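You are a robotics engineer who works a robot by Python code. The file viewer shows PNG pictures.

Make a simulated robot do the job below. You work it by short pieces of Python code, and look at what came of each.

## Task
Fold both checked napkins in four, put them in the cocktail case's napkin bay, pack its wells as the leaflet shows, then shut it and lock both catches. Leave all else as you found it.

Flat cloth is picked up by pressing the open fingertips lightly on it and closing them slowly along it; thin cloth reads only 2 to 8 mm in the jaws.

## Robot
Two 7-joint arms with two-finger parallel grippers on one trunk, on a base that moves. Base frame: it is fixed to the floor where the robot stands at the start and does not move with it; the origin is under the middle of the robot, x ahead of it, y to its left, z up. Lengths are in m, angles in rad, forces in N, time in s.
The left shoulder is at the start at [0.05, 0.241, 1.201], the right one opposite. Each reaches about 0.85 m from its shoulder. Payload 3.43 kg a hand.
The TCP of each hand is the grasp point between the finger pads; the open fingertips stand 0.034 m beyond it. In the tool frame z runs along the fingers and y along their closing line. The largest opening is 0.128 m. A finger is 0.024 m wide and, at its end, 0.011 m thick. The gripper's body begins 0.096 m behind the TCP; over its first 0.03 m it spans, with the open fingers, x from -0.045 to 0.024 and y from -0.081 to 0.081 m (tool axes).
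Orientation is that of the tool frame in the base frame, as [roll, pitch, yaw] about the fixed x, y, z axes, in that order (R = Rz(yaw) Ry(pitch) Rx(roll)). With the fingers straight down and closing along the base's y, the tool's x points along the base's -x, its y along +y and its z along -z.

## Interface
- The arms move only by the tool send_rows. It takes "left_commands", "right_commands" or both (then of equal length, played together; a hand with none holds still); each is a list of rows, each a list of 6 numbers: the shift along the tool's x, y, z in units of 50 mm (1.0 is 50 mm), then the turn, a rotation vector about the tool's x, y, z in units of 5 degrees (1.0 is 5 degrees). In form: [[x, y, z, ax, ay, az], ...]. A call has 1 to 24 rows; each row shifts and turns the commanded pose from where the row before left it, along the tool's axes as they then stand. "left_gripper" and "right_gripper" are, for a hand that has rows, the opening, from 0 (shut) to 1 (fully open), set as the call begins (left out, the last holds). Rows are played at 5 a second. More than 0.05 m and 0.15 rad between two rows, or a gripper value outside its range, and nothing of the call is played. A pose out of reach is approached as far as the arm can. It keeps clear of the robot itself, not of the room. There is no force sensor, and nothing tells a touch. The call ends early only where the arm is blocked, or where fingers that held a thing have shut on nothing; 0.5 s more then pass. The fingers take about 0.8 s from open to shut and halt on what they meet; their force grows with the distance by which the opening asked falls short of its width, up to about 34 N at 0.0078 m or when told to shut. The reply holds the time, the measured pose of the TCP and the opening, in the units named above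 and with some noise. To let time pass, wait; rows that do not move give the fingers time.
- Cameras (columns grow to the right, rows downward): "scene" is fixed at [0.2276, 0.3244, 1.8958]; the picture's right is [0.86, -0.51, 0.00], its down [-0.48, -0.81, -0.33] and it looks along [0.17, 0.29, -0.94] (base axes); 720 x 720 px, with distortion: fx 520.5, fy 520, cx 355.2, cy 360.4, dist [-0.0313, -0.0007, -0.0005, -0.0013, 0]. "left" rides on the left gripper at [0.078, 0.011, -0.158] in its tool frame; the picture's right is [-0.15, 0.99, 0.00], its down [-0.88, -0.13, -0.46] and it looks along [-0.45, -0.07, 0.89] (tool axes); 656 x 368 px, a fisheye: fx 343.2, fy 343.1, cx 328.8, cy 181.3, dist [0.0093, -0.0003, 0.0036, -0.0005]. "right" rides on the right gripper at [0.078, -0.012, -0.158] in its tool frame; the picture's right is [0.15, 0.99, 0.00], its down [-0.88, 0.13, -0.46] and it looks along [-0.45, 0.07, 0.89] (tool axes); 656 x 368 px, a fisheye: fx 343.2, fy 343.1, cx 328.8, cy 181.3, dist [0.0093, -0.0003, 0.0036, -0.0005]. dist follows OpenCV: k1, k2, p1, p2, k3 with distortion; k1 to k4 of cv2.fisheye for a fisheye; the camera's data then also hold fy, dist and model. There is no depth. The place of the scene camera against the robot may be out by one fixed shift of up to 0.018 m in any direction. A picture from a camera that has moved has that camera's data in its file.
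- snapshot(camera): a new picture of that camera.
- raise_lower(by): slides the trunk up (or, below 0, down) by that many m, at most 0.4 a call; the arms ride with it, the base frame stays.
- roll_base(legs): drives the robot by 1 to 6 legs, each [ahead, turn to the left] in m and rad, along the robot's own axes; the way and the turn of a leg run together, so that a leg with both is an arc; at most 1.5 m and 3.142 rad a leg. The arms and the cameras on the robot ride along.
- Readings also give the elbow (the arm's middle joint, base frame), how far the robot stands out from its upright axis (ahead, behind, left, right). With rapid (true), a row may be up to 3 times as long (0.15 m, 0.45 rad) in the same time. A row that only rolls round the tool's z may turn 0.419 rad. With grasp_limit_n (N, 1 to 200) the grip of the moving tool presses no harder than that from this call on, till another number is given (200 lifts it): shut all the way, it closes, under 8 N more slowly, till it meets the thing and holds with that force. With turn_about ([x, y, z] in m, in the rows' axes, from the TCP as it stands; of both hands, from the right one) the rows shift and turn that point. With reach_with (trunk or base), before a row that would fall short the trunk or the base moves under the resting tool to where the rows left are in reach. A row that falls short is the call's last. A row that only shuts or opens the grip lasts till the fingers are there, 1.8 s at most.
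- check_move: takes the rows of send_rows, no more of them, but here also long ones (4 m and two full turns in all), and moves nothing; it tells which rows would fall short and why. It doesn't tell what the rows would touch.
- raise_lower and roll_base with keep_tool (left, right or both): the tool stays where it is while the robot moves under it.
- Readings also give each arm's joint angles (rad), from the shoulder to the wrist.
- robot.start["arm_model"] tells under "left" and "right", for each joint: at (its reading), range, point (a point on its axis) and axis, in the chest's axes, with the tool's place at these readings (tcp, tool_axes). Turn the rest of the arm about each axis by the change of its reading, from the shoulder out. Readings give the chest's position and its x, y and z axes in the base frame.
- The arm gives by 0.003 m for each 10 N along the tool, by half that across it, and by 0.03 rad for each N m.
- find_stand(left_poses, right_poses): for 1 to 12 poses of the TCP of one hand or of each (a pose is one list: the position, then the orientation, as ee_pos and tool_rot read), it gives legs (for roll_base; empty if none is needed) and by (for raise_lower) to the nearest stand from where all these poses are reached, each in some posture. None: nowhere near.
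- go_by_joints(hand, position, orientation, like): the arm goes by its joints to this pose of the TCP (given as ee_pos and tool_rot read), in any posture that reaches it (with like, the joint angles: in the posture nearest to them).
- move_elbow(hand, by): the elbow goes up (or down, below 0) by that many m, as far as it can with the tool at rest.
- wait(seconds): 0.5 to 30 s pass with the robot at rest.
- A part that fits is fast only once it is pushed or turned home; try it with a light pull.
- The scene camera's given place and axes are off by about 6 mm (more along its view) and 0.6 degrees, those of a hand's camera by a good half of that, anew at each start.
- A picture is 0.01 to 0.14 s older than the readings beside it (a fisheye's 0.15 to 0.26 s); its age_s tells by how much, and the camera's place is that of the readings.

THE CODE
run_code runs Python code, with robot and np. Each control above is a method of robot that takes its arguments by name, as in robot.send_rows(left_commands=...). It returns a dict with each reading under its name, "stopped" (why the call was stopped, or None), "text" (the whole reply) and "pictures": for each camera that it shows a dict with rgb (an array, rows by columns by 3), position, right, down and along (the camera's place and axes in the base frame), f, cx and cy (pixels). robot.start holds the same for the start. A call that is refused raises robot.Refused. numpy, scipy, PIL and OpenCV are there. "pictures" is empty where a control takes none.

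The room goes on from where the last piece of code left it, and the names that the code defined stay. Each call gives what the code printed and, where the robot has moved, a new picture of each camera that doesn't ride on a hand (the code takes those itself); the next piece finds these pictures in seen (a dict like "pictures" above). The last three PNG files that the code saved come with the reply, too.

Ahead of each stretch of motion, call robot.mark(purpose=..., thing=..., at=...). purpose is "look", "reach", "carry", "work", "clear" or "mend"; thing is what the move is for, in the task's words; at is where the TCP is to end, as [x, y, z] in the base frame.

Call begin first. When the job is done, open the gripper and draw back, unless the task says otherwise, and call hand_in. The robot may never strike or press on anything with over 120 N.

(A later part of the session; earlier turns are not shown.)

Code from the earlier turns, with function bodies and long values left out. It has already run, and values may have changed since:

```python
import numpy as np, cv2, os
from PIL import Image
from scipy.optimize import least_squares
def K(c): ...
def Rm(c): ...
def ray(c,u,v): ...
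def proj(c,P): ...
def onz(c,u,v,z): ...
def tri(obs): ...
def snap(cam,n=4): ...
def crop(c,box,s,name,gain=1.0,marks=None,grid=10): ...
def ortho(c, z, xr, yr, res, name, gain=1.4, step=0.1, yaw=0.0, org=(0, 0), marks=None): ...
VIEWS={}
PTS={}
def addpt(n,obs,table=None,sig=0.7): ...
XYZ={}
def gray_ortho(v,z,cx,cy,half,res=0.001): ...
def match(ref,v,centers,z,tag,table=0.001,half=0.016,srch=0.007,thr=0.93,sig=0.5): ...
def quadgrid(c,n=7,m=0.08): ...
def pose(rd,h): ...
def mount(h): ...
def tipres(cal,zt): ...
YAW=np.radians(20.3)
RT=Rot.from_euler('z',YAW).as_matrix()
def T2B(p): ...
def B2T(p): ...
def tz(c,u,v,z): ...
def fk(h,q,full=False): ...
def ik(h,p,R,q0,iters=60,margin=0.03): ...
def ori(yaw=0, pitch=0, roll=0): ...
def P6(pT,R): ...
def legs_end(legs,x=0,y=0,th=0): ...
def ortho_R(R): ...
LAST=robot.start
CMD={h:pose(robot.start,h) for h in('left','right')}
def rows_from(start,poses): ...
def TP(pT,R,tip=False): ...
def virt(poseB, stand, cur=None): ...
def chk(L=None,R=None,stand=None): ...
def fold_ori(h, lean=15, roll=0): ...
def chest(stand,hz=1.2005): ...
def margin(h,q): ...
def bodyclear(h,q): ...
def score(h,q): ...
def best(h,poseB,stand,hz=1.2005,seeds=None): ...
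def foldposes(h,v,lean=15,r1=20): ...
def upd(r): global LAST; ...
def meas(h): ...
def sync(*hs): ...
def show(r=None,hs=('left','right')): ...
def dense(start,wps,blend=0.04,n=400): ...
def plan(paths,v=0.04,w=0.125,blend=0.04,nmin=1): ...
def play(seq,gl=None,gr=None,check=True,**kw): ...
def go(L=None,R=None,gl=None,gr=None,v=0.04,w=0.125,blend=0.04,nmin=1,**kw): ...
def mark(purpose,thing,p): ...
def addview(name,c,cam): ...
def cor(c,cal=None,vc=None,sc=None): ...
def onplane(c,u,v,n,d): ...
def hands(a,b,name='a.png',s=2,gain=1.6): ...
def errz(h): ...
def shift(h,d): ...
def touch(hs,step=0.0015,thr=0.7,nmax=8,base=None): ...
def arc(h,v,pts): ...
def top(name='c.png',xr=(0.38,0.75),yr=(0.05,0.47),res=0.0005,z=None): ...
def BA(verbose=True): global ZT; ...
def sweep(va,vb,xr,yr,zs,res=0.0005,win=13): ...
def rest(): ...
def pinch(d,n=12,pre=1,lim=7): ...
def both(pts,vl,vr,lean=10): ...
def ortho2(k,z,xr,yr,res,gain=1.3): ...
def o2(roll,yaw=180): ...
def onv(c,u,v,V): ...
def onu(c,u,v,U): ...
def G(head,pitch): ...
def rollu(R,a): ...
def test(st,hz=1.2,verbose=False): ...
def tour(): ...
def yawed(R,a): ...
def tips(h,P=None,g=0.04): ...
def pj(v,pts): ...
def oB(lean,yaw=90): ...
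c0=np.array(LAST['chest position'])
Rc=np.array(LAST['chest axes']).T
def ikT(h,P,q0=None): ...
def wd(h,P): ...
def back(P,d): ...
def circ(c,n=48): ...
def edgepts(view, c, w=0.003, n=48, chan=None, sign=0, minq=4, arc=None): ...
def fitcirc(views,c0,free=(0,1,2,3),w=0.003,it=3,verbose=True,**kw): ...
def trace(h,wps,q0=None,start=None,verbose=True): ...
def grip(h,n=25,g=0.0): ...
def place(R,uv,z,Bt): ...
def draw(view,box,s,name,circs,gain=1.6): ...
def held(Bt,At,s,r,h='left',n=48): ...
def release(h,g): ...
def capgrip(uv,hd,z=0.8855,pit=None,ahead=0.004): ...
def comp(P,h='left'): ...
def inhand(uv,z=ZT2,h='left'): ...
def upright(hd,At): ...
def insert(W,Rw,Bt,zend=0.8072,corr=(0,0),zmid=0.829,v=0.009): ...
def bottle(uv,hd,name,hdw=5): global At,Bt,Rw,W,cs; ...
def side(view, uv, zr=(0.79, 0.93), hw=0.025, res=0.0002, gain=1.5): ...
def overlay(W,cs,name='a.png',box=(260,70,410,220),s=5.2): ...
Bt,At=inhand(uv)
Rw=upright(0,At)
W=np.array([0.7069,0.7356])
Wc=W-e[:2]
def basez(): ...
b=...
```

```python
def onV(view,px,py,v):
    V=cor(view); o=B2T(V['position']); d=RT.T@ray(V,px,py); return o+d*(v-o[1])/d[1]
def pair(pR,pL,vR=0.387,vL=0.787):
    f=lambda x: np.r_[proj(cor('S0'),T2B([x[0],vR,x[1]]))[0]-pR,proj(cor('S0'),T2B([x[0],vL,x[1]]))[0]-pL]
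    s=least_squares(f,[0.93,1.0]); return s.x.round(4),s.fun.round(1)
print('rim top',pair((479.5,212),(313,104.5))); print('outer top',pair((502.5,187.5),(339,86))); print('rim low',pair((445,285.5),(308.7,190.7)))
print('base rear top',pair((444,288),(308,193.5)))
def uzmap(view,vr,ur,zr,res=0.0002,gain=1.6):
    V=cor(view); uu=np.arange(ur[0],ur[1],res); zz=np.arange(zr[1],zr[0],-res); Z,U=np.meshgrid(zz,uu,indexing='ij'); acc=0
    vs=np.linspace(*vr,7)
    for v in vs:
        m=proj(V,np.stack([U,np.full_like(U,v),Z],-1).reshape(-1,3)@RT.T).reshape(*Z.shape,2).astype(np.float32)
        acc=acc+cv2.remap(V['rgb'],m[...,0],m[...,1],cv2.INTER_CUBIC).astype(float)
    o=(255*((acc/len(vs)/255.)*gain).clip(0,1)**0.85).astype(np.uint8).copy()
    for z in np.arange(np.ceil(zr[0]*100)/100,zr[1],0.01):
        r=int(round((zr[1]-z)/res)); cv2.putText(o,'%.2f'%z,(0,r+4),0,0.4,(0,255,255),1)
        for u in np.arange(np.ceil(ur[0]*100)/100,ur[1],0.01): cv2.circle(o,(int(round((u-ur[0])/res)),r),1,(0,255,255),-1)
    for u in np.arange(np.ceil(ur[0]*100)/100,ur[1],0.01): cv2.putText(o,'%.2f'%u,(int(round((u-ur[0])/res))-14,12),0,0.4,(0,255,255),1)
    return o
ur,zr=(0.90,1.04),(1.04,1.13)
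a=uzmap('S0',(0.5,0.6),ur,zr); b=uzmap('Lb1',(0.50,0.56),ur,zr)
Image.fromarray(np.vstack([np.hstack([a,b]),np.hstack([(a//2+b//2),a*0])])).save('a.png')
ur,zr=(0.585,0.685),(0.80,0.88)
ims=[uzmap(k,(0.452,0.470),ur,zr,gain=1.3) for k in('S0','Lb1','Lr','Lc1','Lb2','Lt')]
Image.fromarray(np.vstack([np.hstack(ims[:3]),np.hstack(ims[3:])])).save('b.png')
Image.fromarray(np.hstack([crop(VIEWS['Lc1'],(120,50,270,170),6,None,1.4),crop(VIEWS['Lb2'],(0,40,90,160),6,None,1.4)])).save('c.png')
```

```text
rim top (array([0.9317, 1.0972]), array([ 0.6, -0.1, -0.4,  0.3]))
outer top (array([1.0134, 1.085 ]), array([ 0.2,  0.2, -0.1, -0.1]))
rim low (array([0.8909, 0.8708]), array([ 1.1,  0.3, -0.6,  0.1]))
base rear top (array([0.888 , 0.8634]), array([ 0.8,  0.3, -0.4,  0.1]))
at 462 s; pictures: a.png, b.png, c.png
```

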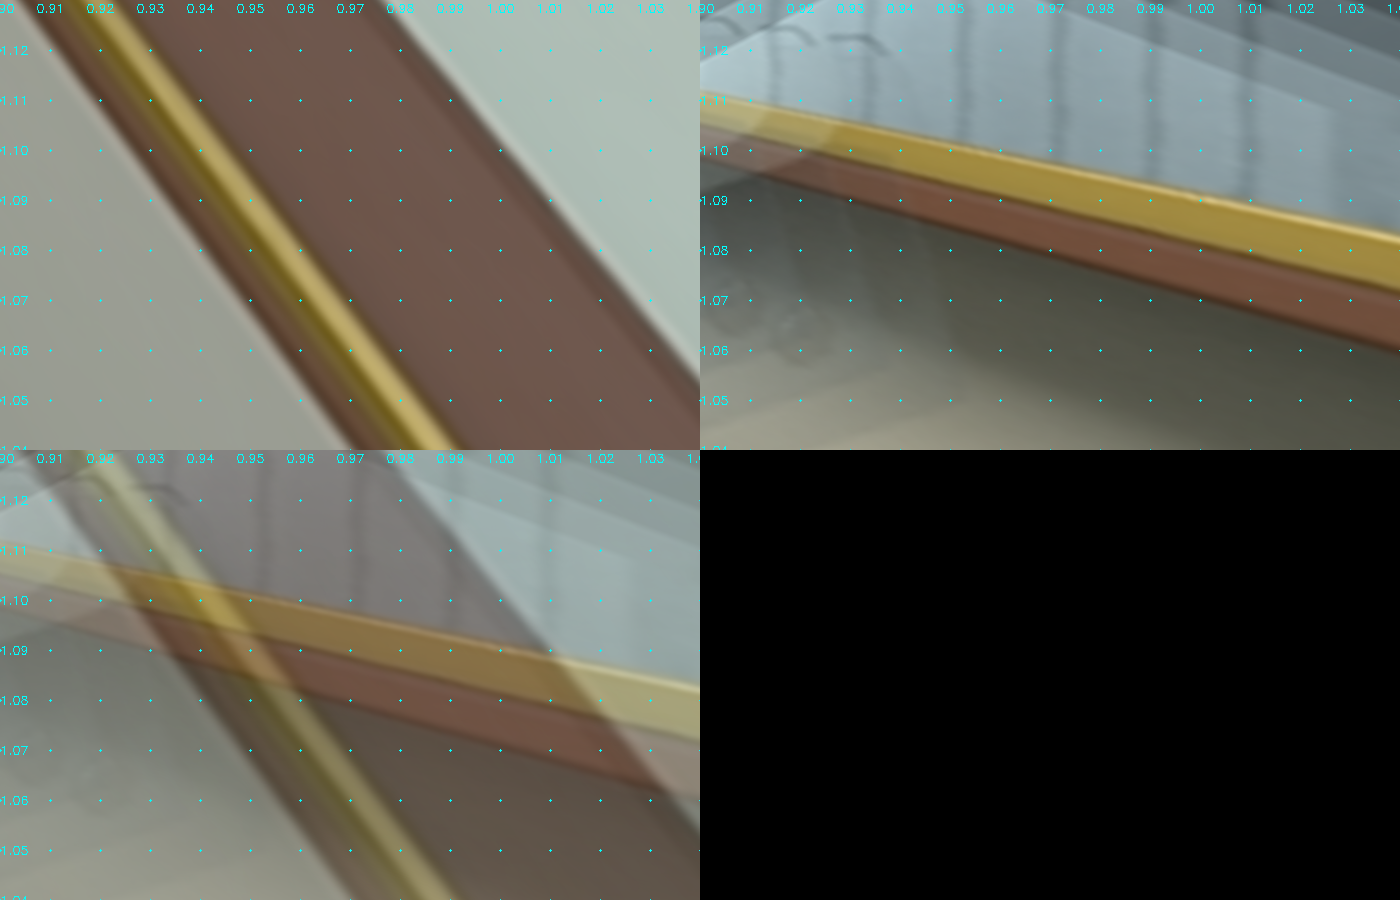

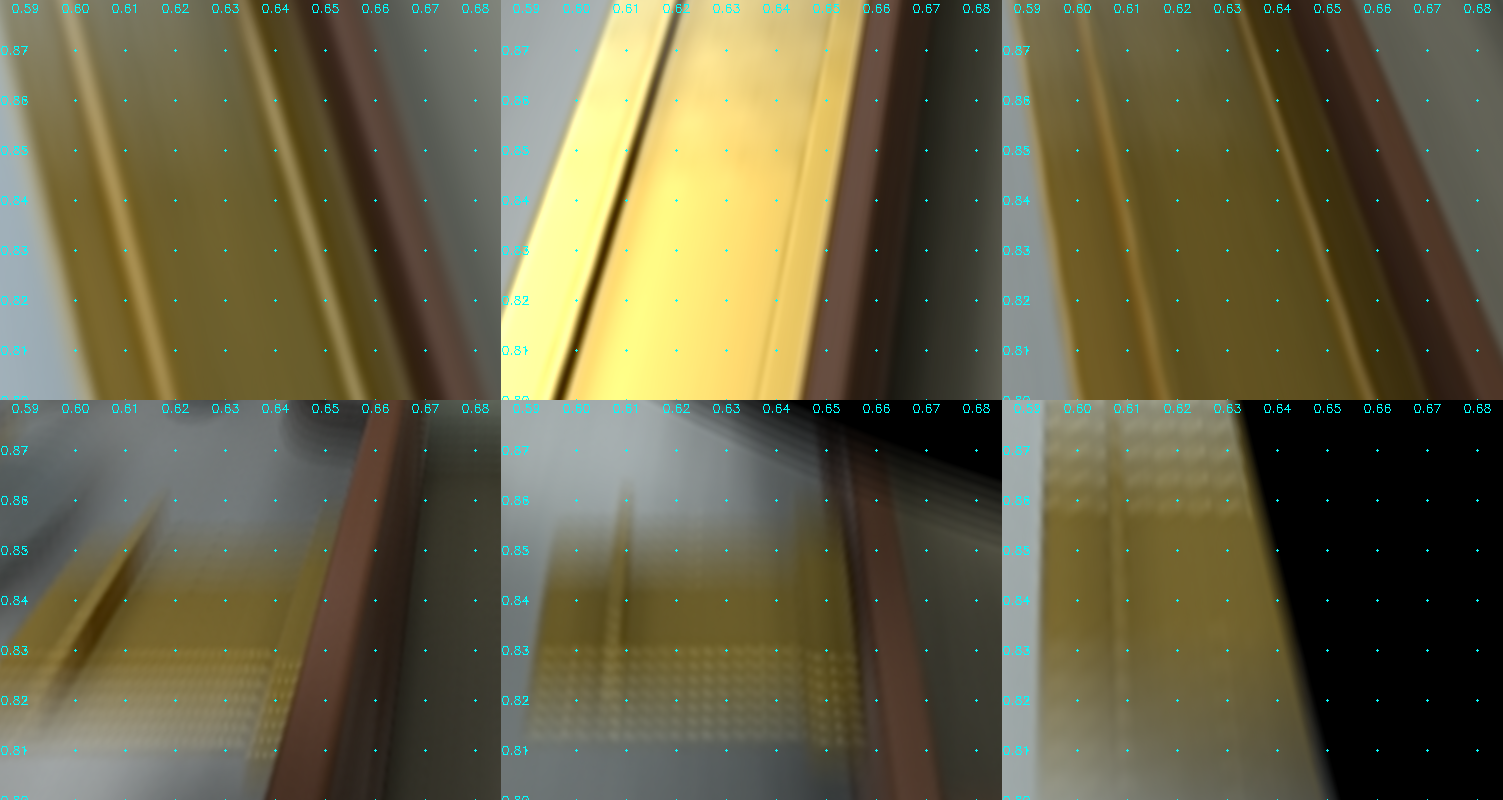

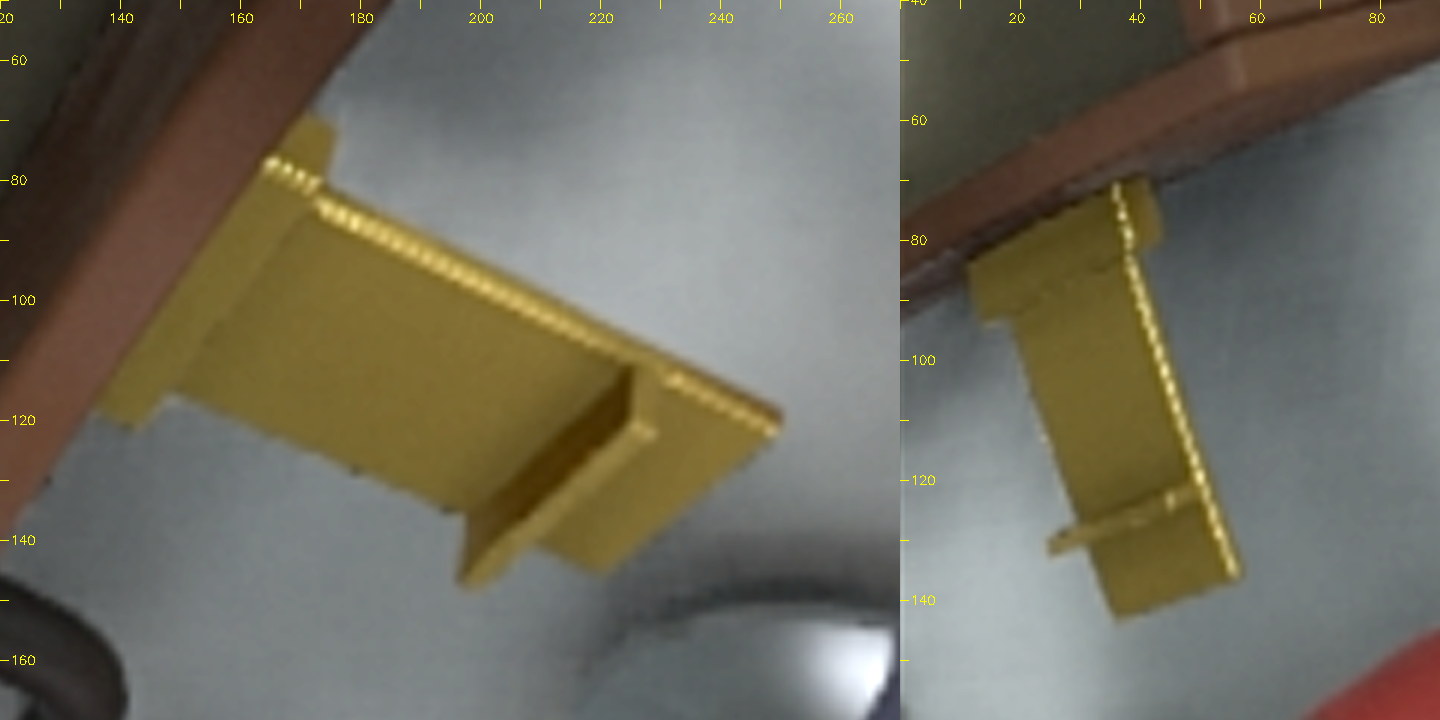

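```python
H=np.array([0.893,0.863]); TH0=99.5
def lidpt(th,r,n):
    t=np.radians(th); return H+r*np.array([-np.cos(t),np.sin(t)])+n*np.array([np.sin(t),np.cos(t)])
print('P',lidpt(TH0,0.238,0).round(4),'Q',lidpt(TH0,0.238,0.083).round(4),'lip',lidpt(TH0,0.246,0.003).round(4))
def de(p): t=np.radians(p); return np.array([np.sin(t),-np.cos(t)]),np.array([np.cos(t),np.sin(t)])
GO=0.104
def cage(th,p,mode,D,v,g=GO,yaw=90,off=0):
    d,e=de(p)
    if mode=='far': c=lidpt(th,0.238,0.083)+D*d-(g/2-off)*e
    else:
        pts=[lidpt(th,0.230,0),lidpt(th,0.238,0),lidpt(th,0.246,0.003)]; lo=min(q@e for q in pts); c=d*(pts[2]@d+D)+e*(lo+g/2-off)
    return TP([c[0],v,c[1]],oB(p,yaw),True)
for v in (0.505,0.67):
  for yaw in (90,270):
    for pe in (50,56,62):
        wps=[back(CMD['left'],0.08),TP([0.82,v+0.03,1.08],oB(35,90+(yaw-90)*0.8 if yaw==270 else 110),True) if False else TP([0.84,v,1.10],oB(40,yaw),True),cage(TH0,45,'far',0.014,v,yaw=yaw),cage(80,45,'far',0.016,v,yaw=yaw),cage(60,45,'far',0.02,v,yaw=yaw),cage(40,48,'near',0.03,v,yaw=yaw),cage(20,pe-3,'near',0.025,v,yaw=yaw),cage(0,pe,'near',0.004,v,yaw=yaw)]
        print(v,yaw,pe,end=' '); trace('left',wps); print('     ',chk(wps)['text'][:230])
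for vv in(0.46,0.714):
    for pit in(35,45,55):
        for hd in(0,-20):
            for nm,P in(('under',TP([0.593,vv,0.815],G(hd,pit),True)),('push',TP([0.634,vv,0.868],G(hd,pit),True))):
                q,e=ikT('left',P,[1.0,1.5,-1.3,2.3,-2.3,0.8,1.0]); print(vv,pit,hd,nm,'e %.4f'%e,q.round(2),'elbow',B2T(c0+Rc@fk('left',q,True)[2][3]).round(2))
```

```text
P [0.9323 1.0977] Q [1.0141 1.084 ] lip [0.9366 1.1051]
0.505 90 50 max e 0.0060 end q [ 1.81  1.18 -2.33  2.32 -2.83  1.18  0.26] qmin [ 0.91  0.65 -2.33  0.99 -2.83  1.12 -1.02] elbow [0.422 0.765 1.219] wrist [0.481 0.503 1.082]
      every row is in reach
0.505 90 56 max e 0.0319 end q [ 1.98  1.02 -2.54  2.35 -2.83  1.24  0.45] qmin [ 0.93  0.65 -2.54  0.99 -2.83  1.12 -1.02] elbow [0.448 0.735 1.254] wrist [0.473 0.487 1.086]
      left hand would fall short: row 8 (row 8: joint 5 at its end (1 is at the shoulder); short by 0.046 m and 0.035 rad; another posture of the arm reaches the last pose; with reach_with the robot looks for a place from which the rows
0.505 90 62 max e 0.0552 end q [ 1.95  0.87 -2.54  2.36 -2.83  1.41  0.6 ] qmin [ 1.04  0.65 -2.54  0.99 -2.83  1.12 -1.02] elbow [0.477 0.698 1.263] wrist [0.46  0.46  1.079]
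      left hand would fall short: row 7, 8 (row 7: joint 5 at its end (1 is at the shoulder); short by 0.005 m and 0.017 rad; another posture of the arm reaches the last pose; with reach_with the robot looks for a place from which the r
0.505 270 50 max e 0.0093 end q [ 0.63  1.25 -1.01  2.32 -2.83  1.28  2.97] qmin [ 0.63  0.62 -1.03  0.99 -2.83  1.17  0.26] elbow [0.37  0.784 1.114] wrist [0.483 0.507 1.086]
      every row is in reach
0.505 270 56 max e 0.0369 end q [ 0.62  1.28 -0.98  2.35 -2.83  1.26  2.97] qmin [ 0.62  0.62 -1.02  0.99 -2.83  1.17  0.26] elbow [0.365 0.79  1.122] wrist [0.479 0.513 1.094]
      left hand would fall short: row 8 (row 8: joint 5, 7 at its end (1 is at the shoulder); short by 0.047 m and 0.052 rad; another posture of the arm reaches the last pose; with reach_with the robot looks for a place from which the r
0.505 270 62 max e 0.0648 end q [ 0.59  1.31 -0.93  2.38 -2.83  1.24  2.97] qmin [ 0.59  0.62 -1.04  0.99 -2.83  1.17  0.26] elbow [0.359 0.795 1.129] wrist [0.474 0.518 1.103]
      left hand would fall short: row 7, 8 (row 7: joint 5, 7 at its end (1 is at the shoulder); short by 0.005 m and 0.017 rad; another posture of the arm reaches the last pose; with reach_with the robot looks for a place from which th
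0.67 90 50 max e 0.0002 end q [ 1.13  1.77 -1.65  2.19 -2.83  0.64 -0.15] qmin [ 0.89  0.85 -1.65  0.82 -2.83  0.64 -1.43] elbow [0.264 0.83  1.217] wrist [0.477 0.67  1.077]
      every row is in reach
0.67 90 56 max e 0.0005 end q [ 2.17  2.04 -2.54  2.22 -2.83  0.69 -0.54] qmin [ 0.93  0.85 -2.54  0.82 -2.83  0.63 -1.43] elbow [0.201 0.819 1.114] wrist [0.456 0.67  1.058]
      every row is in reach
0.67 90 62 max e 0.0137 end q [ 2.23  2.22 -2.54  2.24 -2.83  0.6  -0.72] qmin [ 0.95  0.85 -2.54  0.83 -2.83  0.6  -1.43] elbow [0.16  0.8   1.079] wrist [0.435 0.682 1.048]
      left hand would fall short: row 8 (row 8: joint 3, 5 at its end (1 is at the shoulder); short by 0.021 m and 0.017 rad; another posture of the arm reaches the last pose; with reach_with the robot looks for a place from which the r
0.67 270 50 max e 0.0001 end q [ 1.23  1.77 -1.75  2.19 -2.82  0.64  2.96] qmin [ 0.77  0.83 -1.75  0.82 -2.82  0.63  0.26] elbow [0.261 0.831 1.211] wrist [0.477 0.67  1.077]
      every row is in reach
0.67 270 56 max e 0.0259 end q [ 1.3   1.8  -1.79  2.21 -2.83  0.62  2.97] qmin [ 0.8   0.83 -1.79  0.82 -2.83  0.62  0.26] elbow [0.25  0.832 1.21 ] wrist [0.471 0.674 1.083]
      every row is in reach
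0.67 270 62 max e 0.0531 end q [ 1.36  1.84 -1.82  2.23 -2.83  0.6   2.97] qmin [ 0.81  0.83 -1.82  0.83 -2.83  0.6   0.26] elbow [0.238 0.833 1.209] wrist [0.467 0.678 1.089]
      every row is in reach
0.46 35 0 under e 0.0001 [ 0.82  1.1  -1.45  2.34 -2.82  1.42  1.61] elbow [0.41 0.75 1.09]
0.46 35 0 push e 0.0000 [ 0.96  1.11 -1.35  2.31 -2.59  1.44  1.49] elbow [0.42 0.75 1.12]
0.46 35 -20 under e 0.0001 [ 0.82  1.29 -1.46  2.34 -2.77  1.02  1.27] elbow [0.37 0.79 1.13]
0.46 35 -20 push e 0.0000 [ 0.96  1.3  -1.35  2.31 -2.48  1.07  1.1 ] elbow [0.38 0.79 1.15]
0.46 45 0 under e 0.0226 [ 1.69  0.68 -2.54  2.35 -2.83  1.42  2.37] elbow [0.51 0.64 1.21]
0.46 45 0 push e 0.0003 [ 1.72  0.96 -2.37  2.38 -2.83  1.33  2.06] elbow [0.47 0.72 1.22]
0.46 45 -20 under e 0.0047 [-0.4   0.05  0.19  2.36 -2.83  1.2  -0.22] elbow [0.13 0.57 0.91]
0.46 45 -20 push e 0.0003 [ 0.44  1.32 -0.97  2.37 -2.83  0.98  1.19] elbow [0.35 0.8  1.12]
0.46 55 0 under e 0.0473 [ 1.58  0.47 -2.54  2.31 -2.83  1.69  2.55] elbow [0.53 0.58 1.19]
0.46 55 0 push e 0.0313 [ 1.79  0.65 -2.54  2.36 -2.83  1.52  2.38] elbow [0.51 0.64 1.24]
0.46 55 -20 under e 0.0002 [-0.57  0.12  0.15  2.32 -2.81  0.82 -0.18] elbow [0.09 0.6  0.93]
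0.46 55 -20 push e 0.0002 [-0.38  0.36  0.1   2.37 -2.83  1.01  0.1 ] elbow [0.17 0.65 0.92]
0.714 35 0 under e 0.0000 [ 0.84  1.84 -1.63  2.14 -2.73  0.47  1.35] elbow [0.25 0.83 1.24]
0.714 35 0 push e 0.0000 [ 0.88  1.86 -1.43  2.11 -2.28  0.56  0.97] elbow [0.25 0.83 1.25]
0.714 35 -20 under e 0.0002 [ 0.5   1.88 -1.38  1.98 -2.06  0.08  0.47] elbow [0.27 0.82 1.27]
0.714 35 -20 push e 0.0001 [ 0.76  1.89 -1.36  1.96 -1.51  0.35 -0.06] elbow [0.25 0.83 1.26]
0.714 45 0 under e 0.0000 [ 1.84  2.1  -2.47  2.16 -2.83  0.51  1.02] elbow [0.16 0.82 1.15]
0.714 45 0 push e 0.0001 [ 1.1   1.89 -1.76  2.17 -2.83  0.48  1.38] elbow [0.23 0.83 1.23]
0.714 45 -20 under e 0.0002 [ 1.23  1.93 -2.06  1.96 -2.83 -0.    1.02] elbow [0.21 0.83 1.22]
0.714 45 -20 push e 0.0002 [ 0.58  1.93 -1.38  1.97 -2.22 -0.05  0.63] elbow [0.25 0.82 1.28]
0.714 55 0 under e 0.0166 [ 1.99  2.36 -2.54  2.14 -2.83  0.36  0.76] elbow [0.1  0.79 1.1 ]
0.714 55 0 push e 0.0000 [ 2.    2.21 -2.47  2.17 -2.83  0.49  0.91] elbow [0.14 0.81 1.11]
0.714 55 -20 under e 0.0000 [ 1.7   2.08 -2.46  1.9  -2.83 -0.12  0.81] elbow [0.16 0.82 1.17]
0.714 55 -20 push e 0.0001 [ 1.4   1.98 -2.09  1.94 -2.83 -0.09  1.  ] elbow [0.19 0.83 1.21]
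at 462 s; pictures: scene
```

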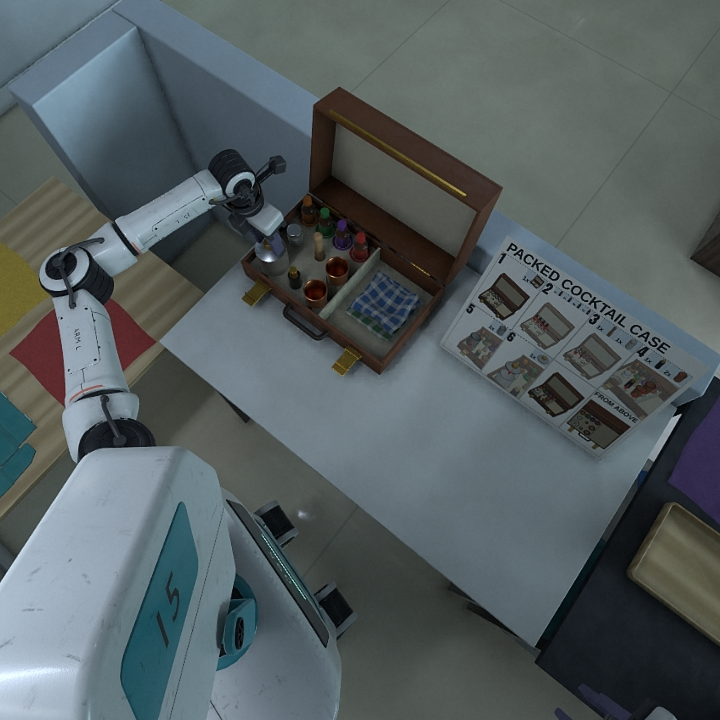

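```python
VC_=0.668; GO=0.098
C0=cage(TH0,45,'far',0.016,VC_,g=GO,off=0.008)
Lp=[back(CMD['left'],0.05),TP([0.78,0.70,1.08],oB(30,120),True),back(C0,0.11)]
arcs=[C0]+[cage(t,45,'far',0.018,VC_,g=GO) for t in(95,80,60)]+[cage(40,45,'near',0.03,VC_,g=GO),cage(20,46,'near',0.02,VC_,g=0.128),cage(0,46,'near',0.004,VC_,g=0.128)]
trace('left',Lp+arcs); t=chk(Lp+arcs)['text']; print(t[:300])
sq=plan({'left':Lp},0.03,0.125,0.03); k=next(i for i,(p,R) in enumerate(sq['left']) if (p+R[:,2]*0.034)[2]>0.95)+1
print([B2T(p+R@[0,-GO/2,0.034]).round(3).tolist() for p,R in sq['left']][::2]); print([B2T(p+R@[0,GO/2,0.034]).round(3).tolist() for p,R in sq['left']][::2])
if 'short' not in t:
    mark('reach',"cocktail case's lid",C0)
    play(sq,gl=GO)
    show(hs=['left']); rest()
    addview('Ld',snap('left',4),'left'); addview('S',snap('scene',4),'scene')
    def line(th,r,n,v0=0.387,v1=0.787): q=lidpt(th,r,n); return np.array([T2B([q[0],v,q[1]]) for v in np.linspace(v0,v1,60)])
    def lidlines(th): return [(line(th,0.238,0),(0,255,255)),(line(th,0.238,0.083),(255,0,255)),(line(th,0.246,0.003,0.42,0.75),(0,255,0))]
    draw('Ld',(0,0,656,368),2,'a.png',lidlines(TH0),1.4)
    ortho(cor('S'),0.86,(0.62,0.92),(0.36,0.82),0.0004,'b.png',yaw=YAW,step=None,gain=1.9)
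```

```text
max e 0.0002 end q [ 0.85  1.74 -1.31  2.15 -2.59  0.66 -0.3 ] qmin [ 0.85  0.75 -1.31  0.64 -2.59  0.66 -1.53] elbow [0.281 0.827 1.226] wrist [0.5   0.668 1.097]
every row is in reach
[[0.706, 0.786, 0.924], [0.71, 0.783, 0.972], [0.738, 0.774, 1.002], [0.765, 0.761, 1.033], [0.79, 0.746, 1.064], [0.815, 0.728, 1.096], [0.867, 0.705, 1.121], [0.924, 0.681, 1.145], [0.953, 0.668, 1.156]]
[[0.706, 0.688, 0.924], [0.703, 0.686, 0.97], [0.71, 0.681, 0.991], [0.719, 0.677, 1.012], [0.729, 0.676, 1.034], [0.742, 0.675, 1.055], [0.792, 0.673, 1.068], [0.852, 0.67, 1.08], [0.884, 0.668, 1.087]]
left tcp [0.8956 0.6673 1.1461] tip [0.9196 0.6674 1.122 ] err mm [ 1.  -0.7  0.5] deg [0.2 0.1 0. ] grip 0.0984 q [ 1.45  1.01 -0.95  1.15 -2.08  1.25 -1.29]
t 465.5 chest [0.1223 0.2999 1.2006]
at 466 s; pictures: scene, a.png, b.png
```

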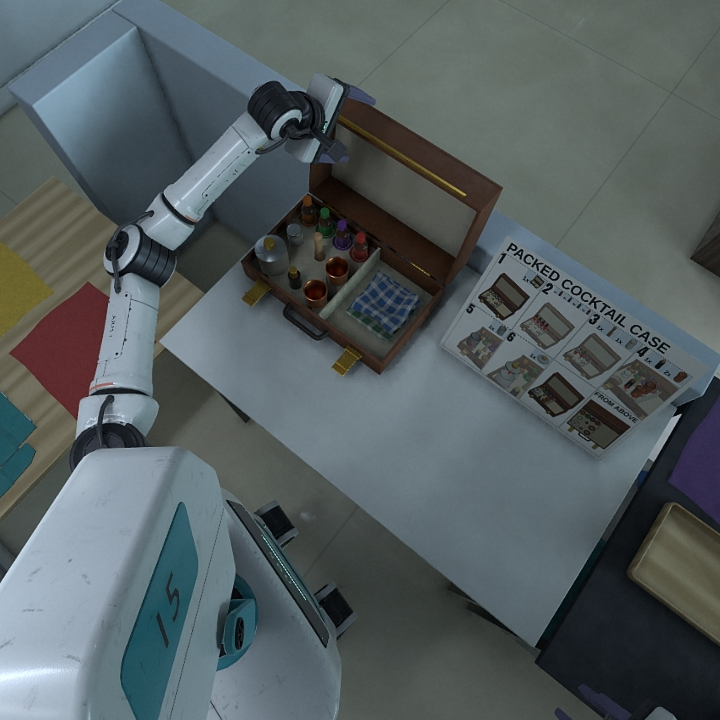

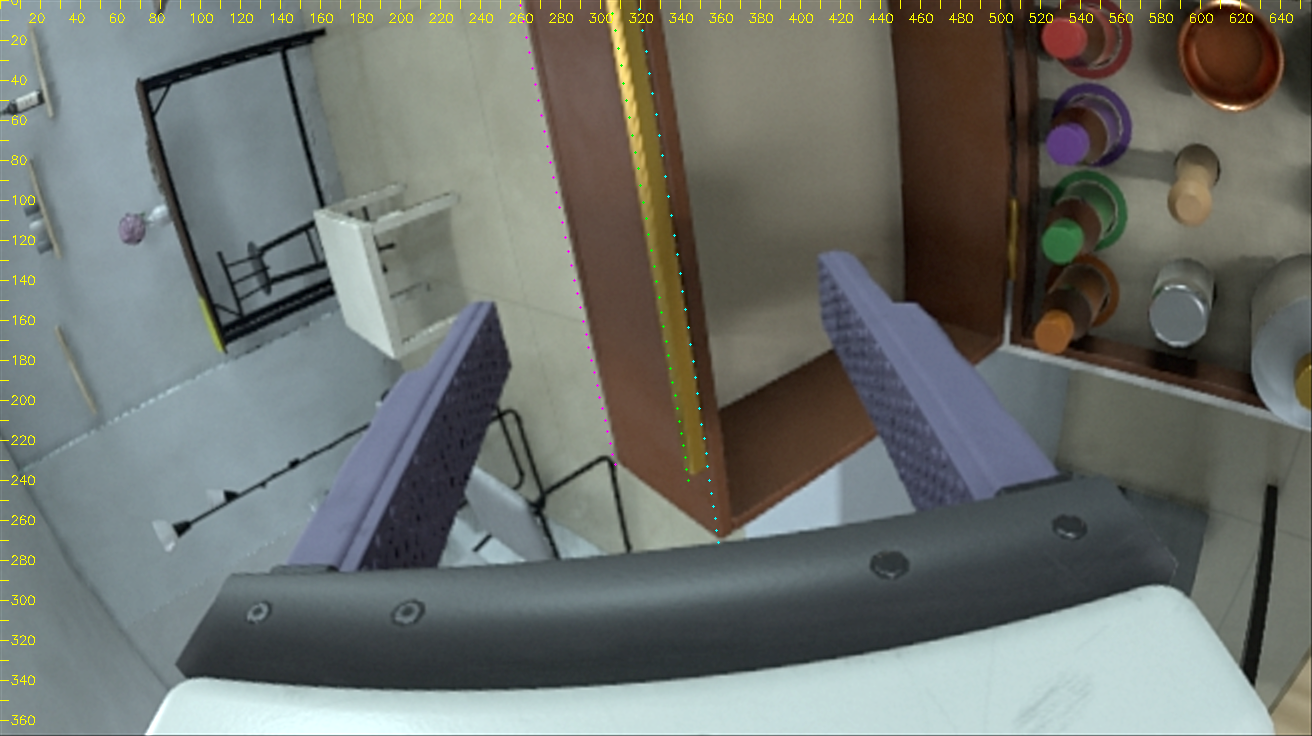

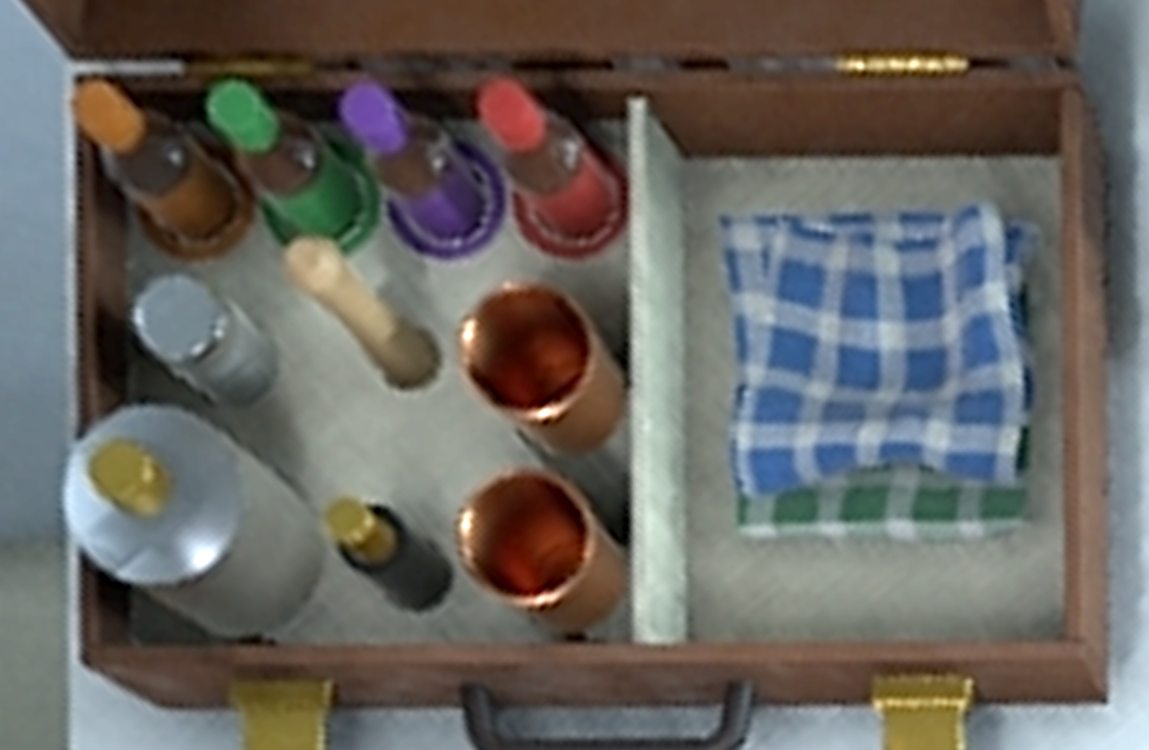

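```python
go(L=[C0],v=0.022); show(hs=['left'])
mark('work',"cocktail case's lid",cage(0,46,'near',0.004,VC_,g=0.128))
go(L=[cage(t,45,'far',0.018,VC_,g=GO) for t in(97,93,89,85)],v=0.011,blend=0.005)
show(hs=['left']); rest()
addview('La',snap('left',4),'left'); addview('S',snap('scene',4),'scene')
draw('La',(0,0,656,368),2,'a.png',lidlines(85),1.4); draw('S',(220,70,520,390),3.5,'b.png',lidlines(85),1.6)
def caseshift():
    out=[]
    for x,y in((0.607,0.46),(0.607,0.714),(0.63,0.54)):
        c=T2B([x,y,0]); T=gray_ortho('S0',0.835,c[0],c[1],0.016); I=gray_ortho('S',0.835,c[0],c[1],0.036)
        R=cv2.matchTemplate(I,T,cv2.TM_CCOEFF_NORMED); r,cc=np.unravel_index(R.argmax(),R.shape); m=(R.shape[0]-1)/2
        out.append((B2T([-(r-m),-(cc-m),0])[:2].round(1).tolist(),round(float(R.max()),2)))
    print('case shift mm',out)
caseshift()
```

```text
left tcp [0.9731 0.6679 1.0671] tip [0.9971 0.668  1.043 ] err mm [ 0.6 -0.1 -0.7] deg [0.1 0.1 0.1] grip 0.0984 q [ 1.46  0.72 -0.97  0.56 -2.07  0.98 -1.57]
t 467.8 chest [0.1222 0.3    1.2006]
left tcp [0.9109 0.667  1.0886] tip [0.9353 0.667  1.065 ] err mm [ 1.9 -1.   4.6] deg [-0.1 -0.9  0.2] grip 0.0996 q [ 1.33  1.01 -0.97  1.13 -2.09  1.1  -1.27]
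t 470.0 chest [0.1221 0.2996 1.2007]
case shift mm [([0.0, 0.0], 0.99), ([9.8, 0.6], 0.71), ([0.0, 0.0], 1.0)]
at 470 s; pictures: scene, a.png, b.png
```

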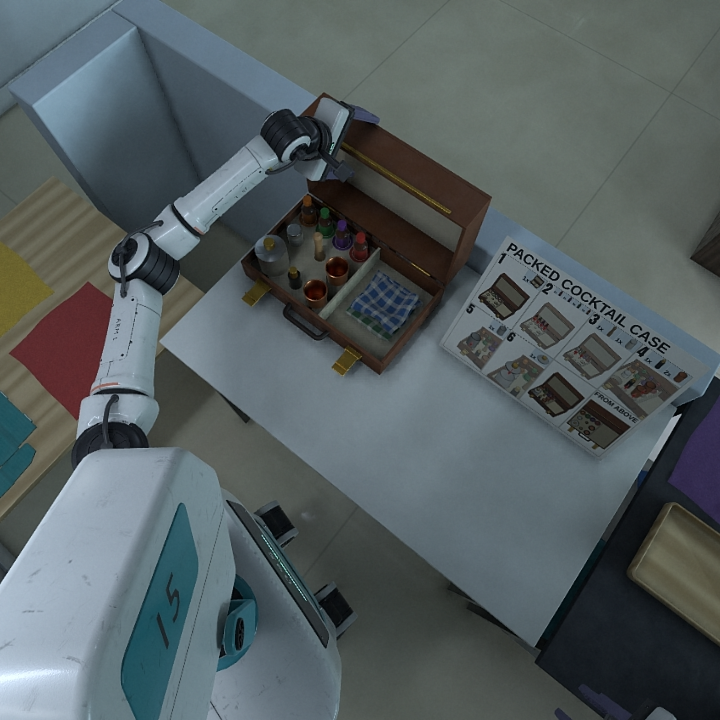

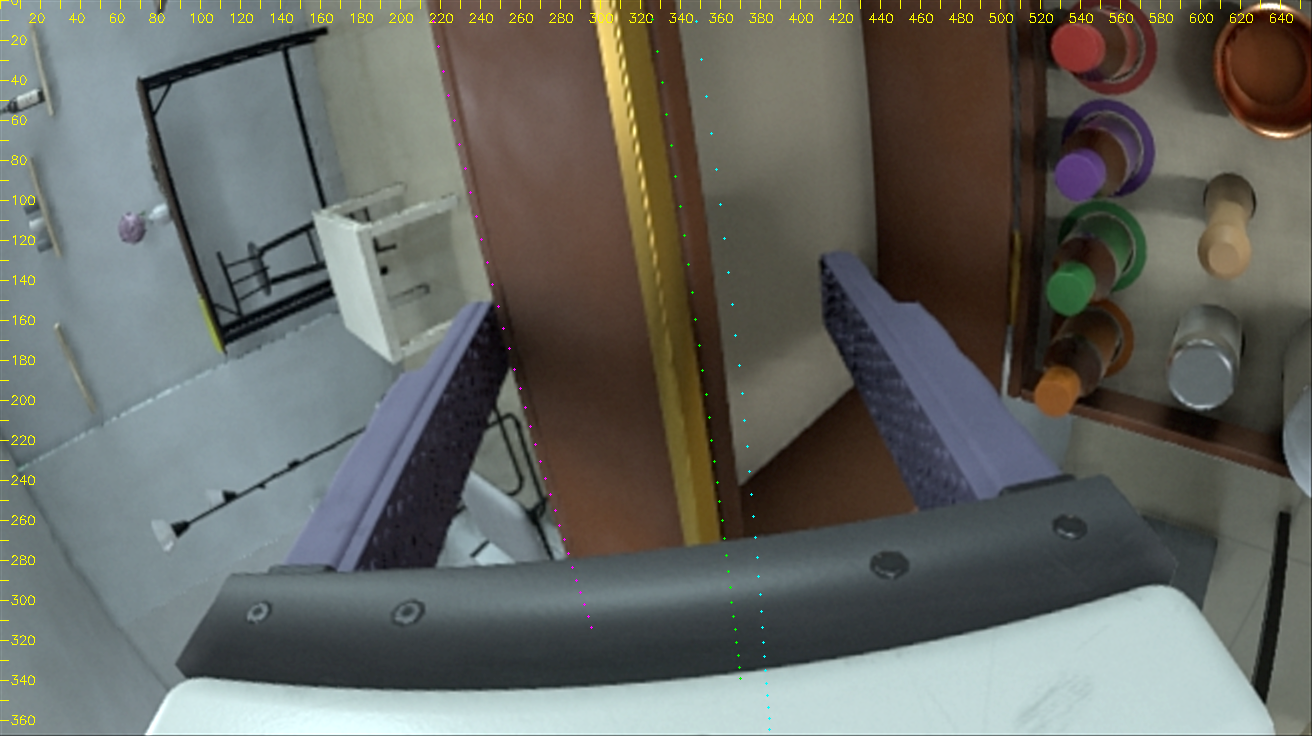

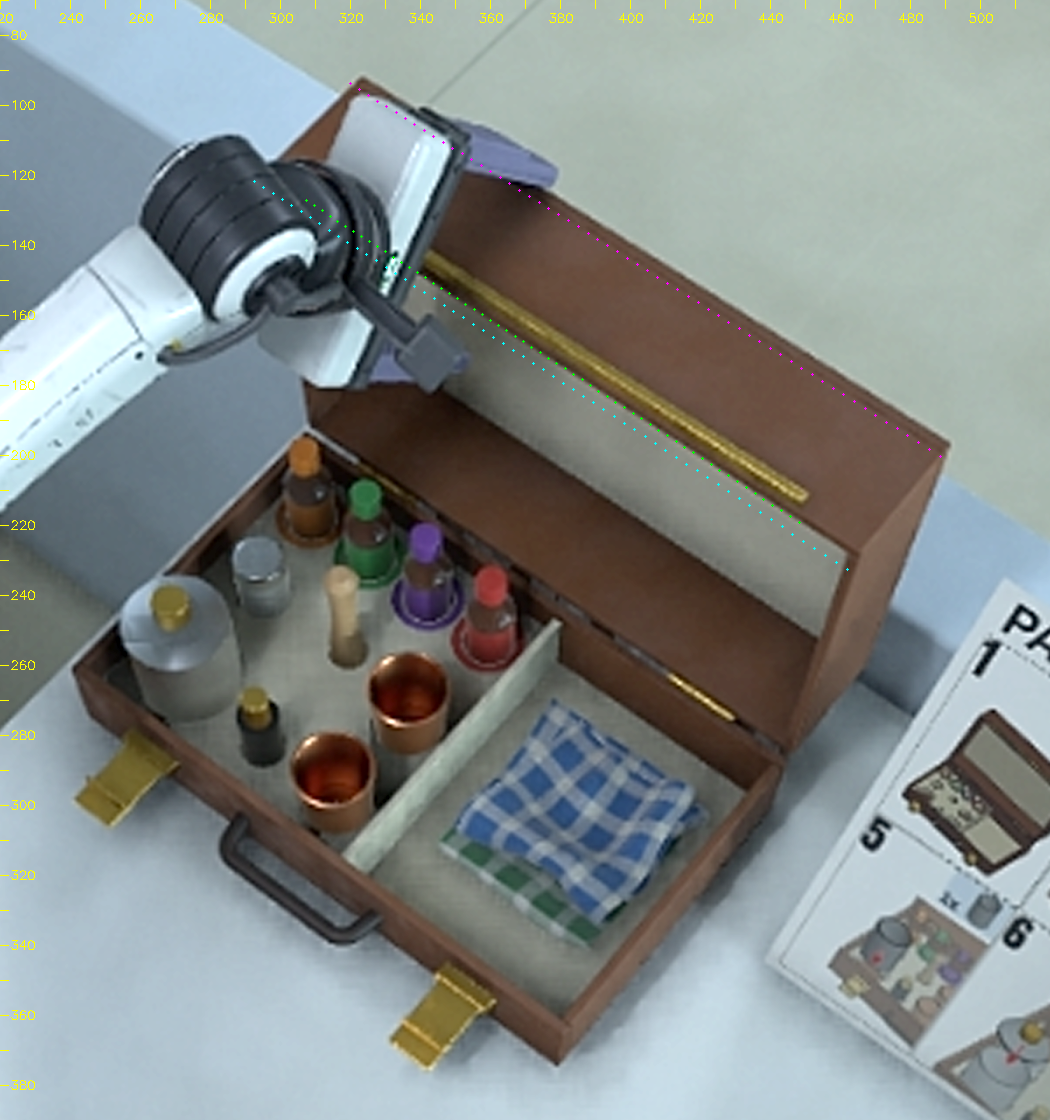

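```python
go(L=[cage(80,45,'far',0.012,VC_,g=GO),cage(75,45,'far',0.013,VC_,g=GO),cage(70,45,'far',0.015,VC_,g=GO),cage(64,45,'far',0.019,VC_,g=GO),cage(58,45,'far',0.023,VC_,g=GO),cage(52,45,'far',0.026,VC_,g=GO)],v=0.014,blend=0.005)
show(hs=['left']); rest(); show(hs=['left'])
addview('La',snap('left',4),'left'); addview('S',snap('scene',4),'scene')
draw('La',(0,0,656,368),2,'a.png',lidlines(52),1.4); draw('S',(220,70,520,390),3.5,'b.png',lidlines(52),1.6); caseshift()
```

```text
left tcp [0.7717 0.6677 1.0724] tip [0.7957 0.6677 1.0484] err mm [ 0.1 -0.3 -0.3] deg [ 0.1 -0.   0.1] grip 0.0984 q [ 1.12  1.48 -0.96  1.82 -2.02  1.08 -0.92]
t 473.4 chest [0.1223 0.2998 1.2006]
left tcp [0.7717 0.6677 1.0723] tip [0.7957 0.6678 1.0482] err mm [ 0.1 -0.3 -0.4] deg [0.1 0.1 0.1] grip 0.0984 q [ 1.12  1.48 -0.96  1.82 -2.02  1.08 -0.92]
t 473.9 chest [0.1223 0.2999 1.2006]
case shift mm [([0.0, 0.0], 0.99), ([7.6, 0.4], 0.74), ([0.0, 0.0], 1.0)]
at 474 s; pictures: scene, a.png, b.png
```

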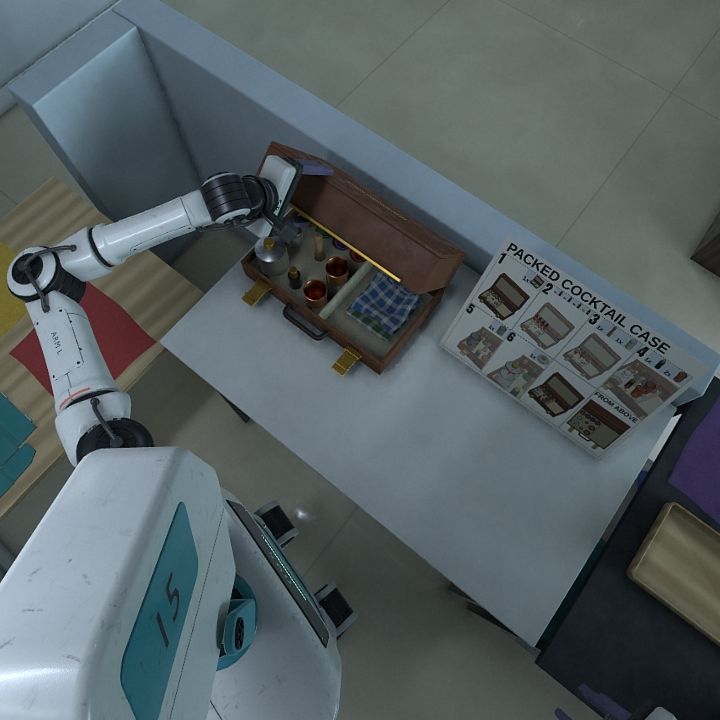

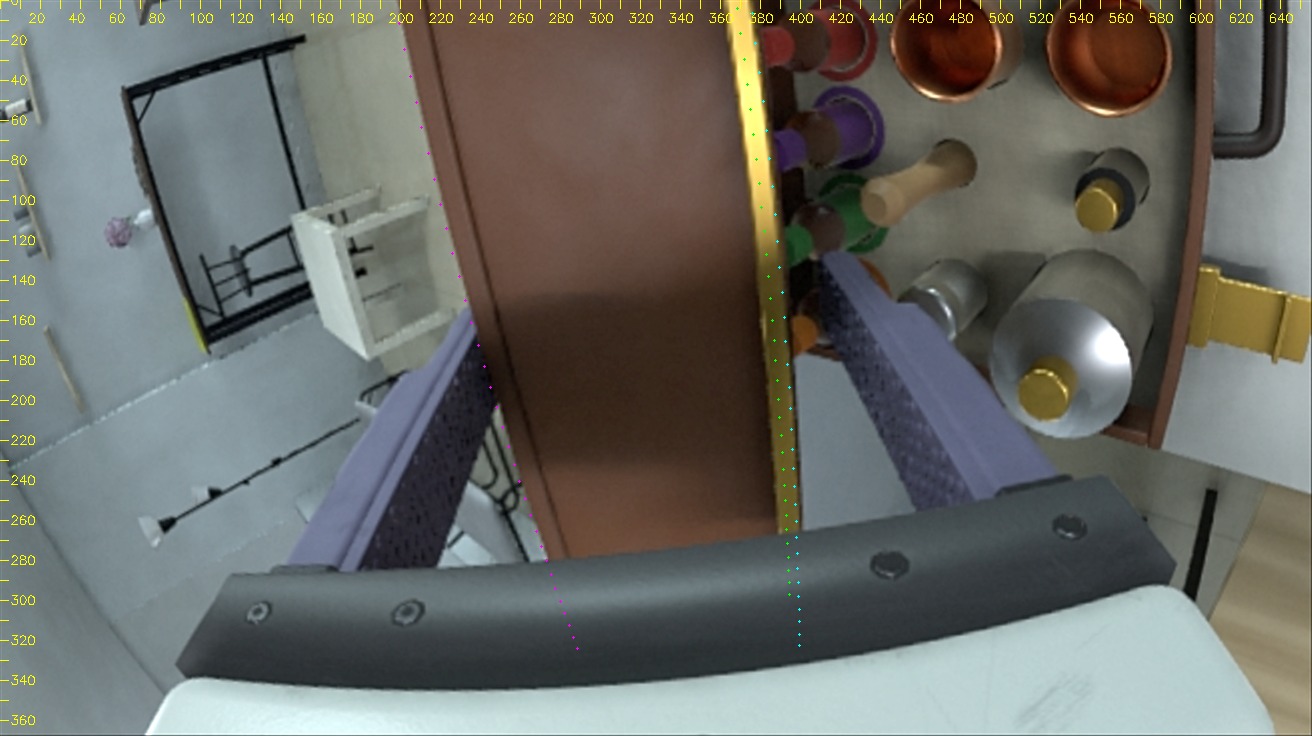

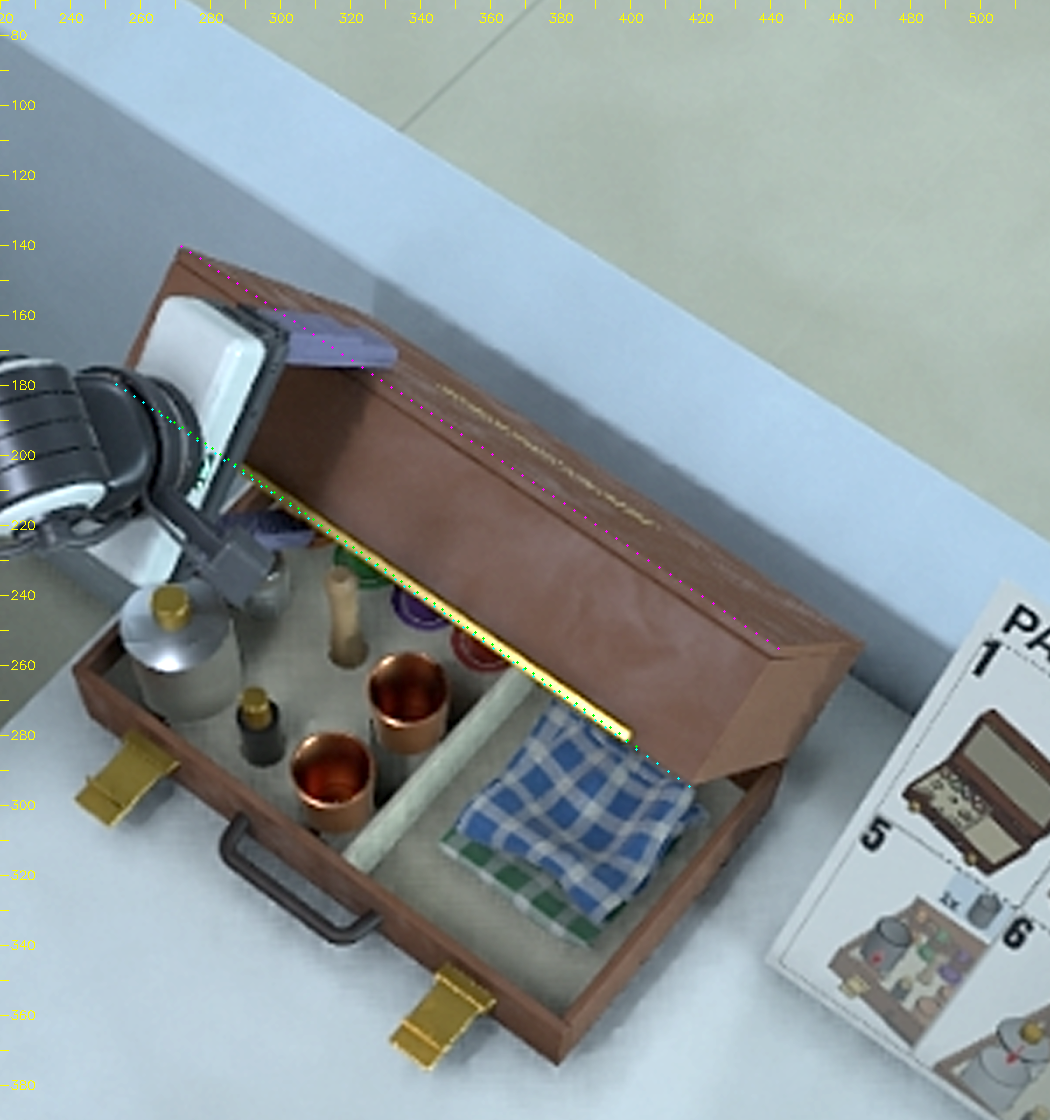

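```python
show()
print(VIEWS.keys())
```

```text
left tcp [0.7717 0.6677 1.0723] tip [0.7957 0.6678 1.0482] err mm [ 0.1 -0.3 -0.4] deg [0.1 0.1 0.1] grip 0.0984 q [ 1.12  1.48 -0.96  1.82 -2.02  1.08 -0.92]
right tcp [ 0.3711 -0.1993  1.031 ] tip [ 0.3725 -0.1937  0.9975] err mm [-0.1  0.   0.1] deg [0. 0. 0.] grip 0.0401 q [ 1.25  1.54 -1.04  1.9  -1.35  1.71 -1.18]
t 473.9 chest [0.1223 0.2999 1.2006]
dict_keys(['S0', 'L0', 'R0', 'L1', 'L2', 'R2', 'L3', 'R3', 'L4', 'R4', 'S', 'L5', 'R5', 'S5', 'L6', 'R6', 'L7', 'R7', 'L8', 'Lg', 'Rg', 'L9', 'S9', 'La', 'Ra', 'Lb0', 'Rb0', 'Lb1', 'Lb2', 'Lr', 'Lc1', 'Lh', 'Lp', 'Lo', 'Lm', 'Ls', 'Lk', 'Lk2', 'Lt', 'Lu', 'Lv', 'Lw', 'Sa', 'La0', 'Sb', 'La1', 'Ld'])
at 474 s; pictures: none, as the robot has not moved
```

```python
s=snap('scene'); addview('S',s,'scene')
l=snap('left'); addview('Ld',l,'left')
r_=snap('right'); addview('Rd',r_,'right')
Image.fromarray(s['rgb']).resize((1080,1080)).save('s.png')
draw('Ld',(0,0,656,368),2,'l.png',lidlines(52),gain=1.2)
Image.fromarray(r_['rgb']).resize((1312,736)).save('r.png')
caseshift()
```

```text
case shift mm [([0.0, 0.0], 0.99), ([7.6, 0.4], 0.74), ([0.0, 0.0], 1.0)]
at 474 s; pictures: s.png, l.png, r.png
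```

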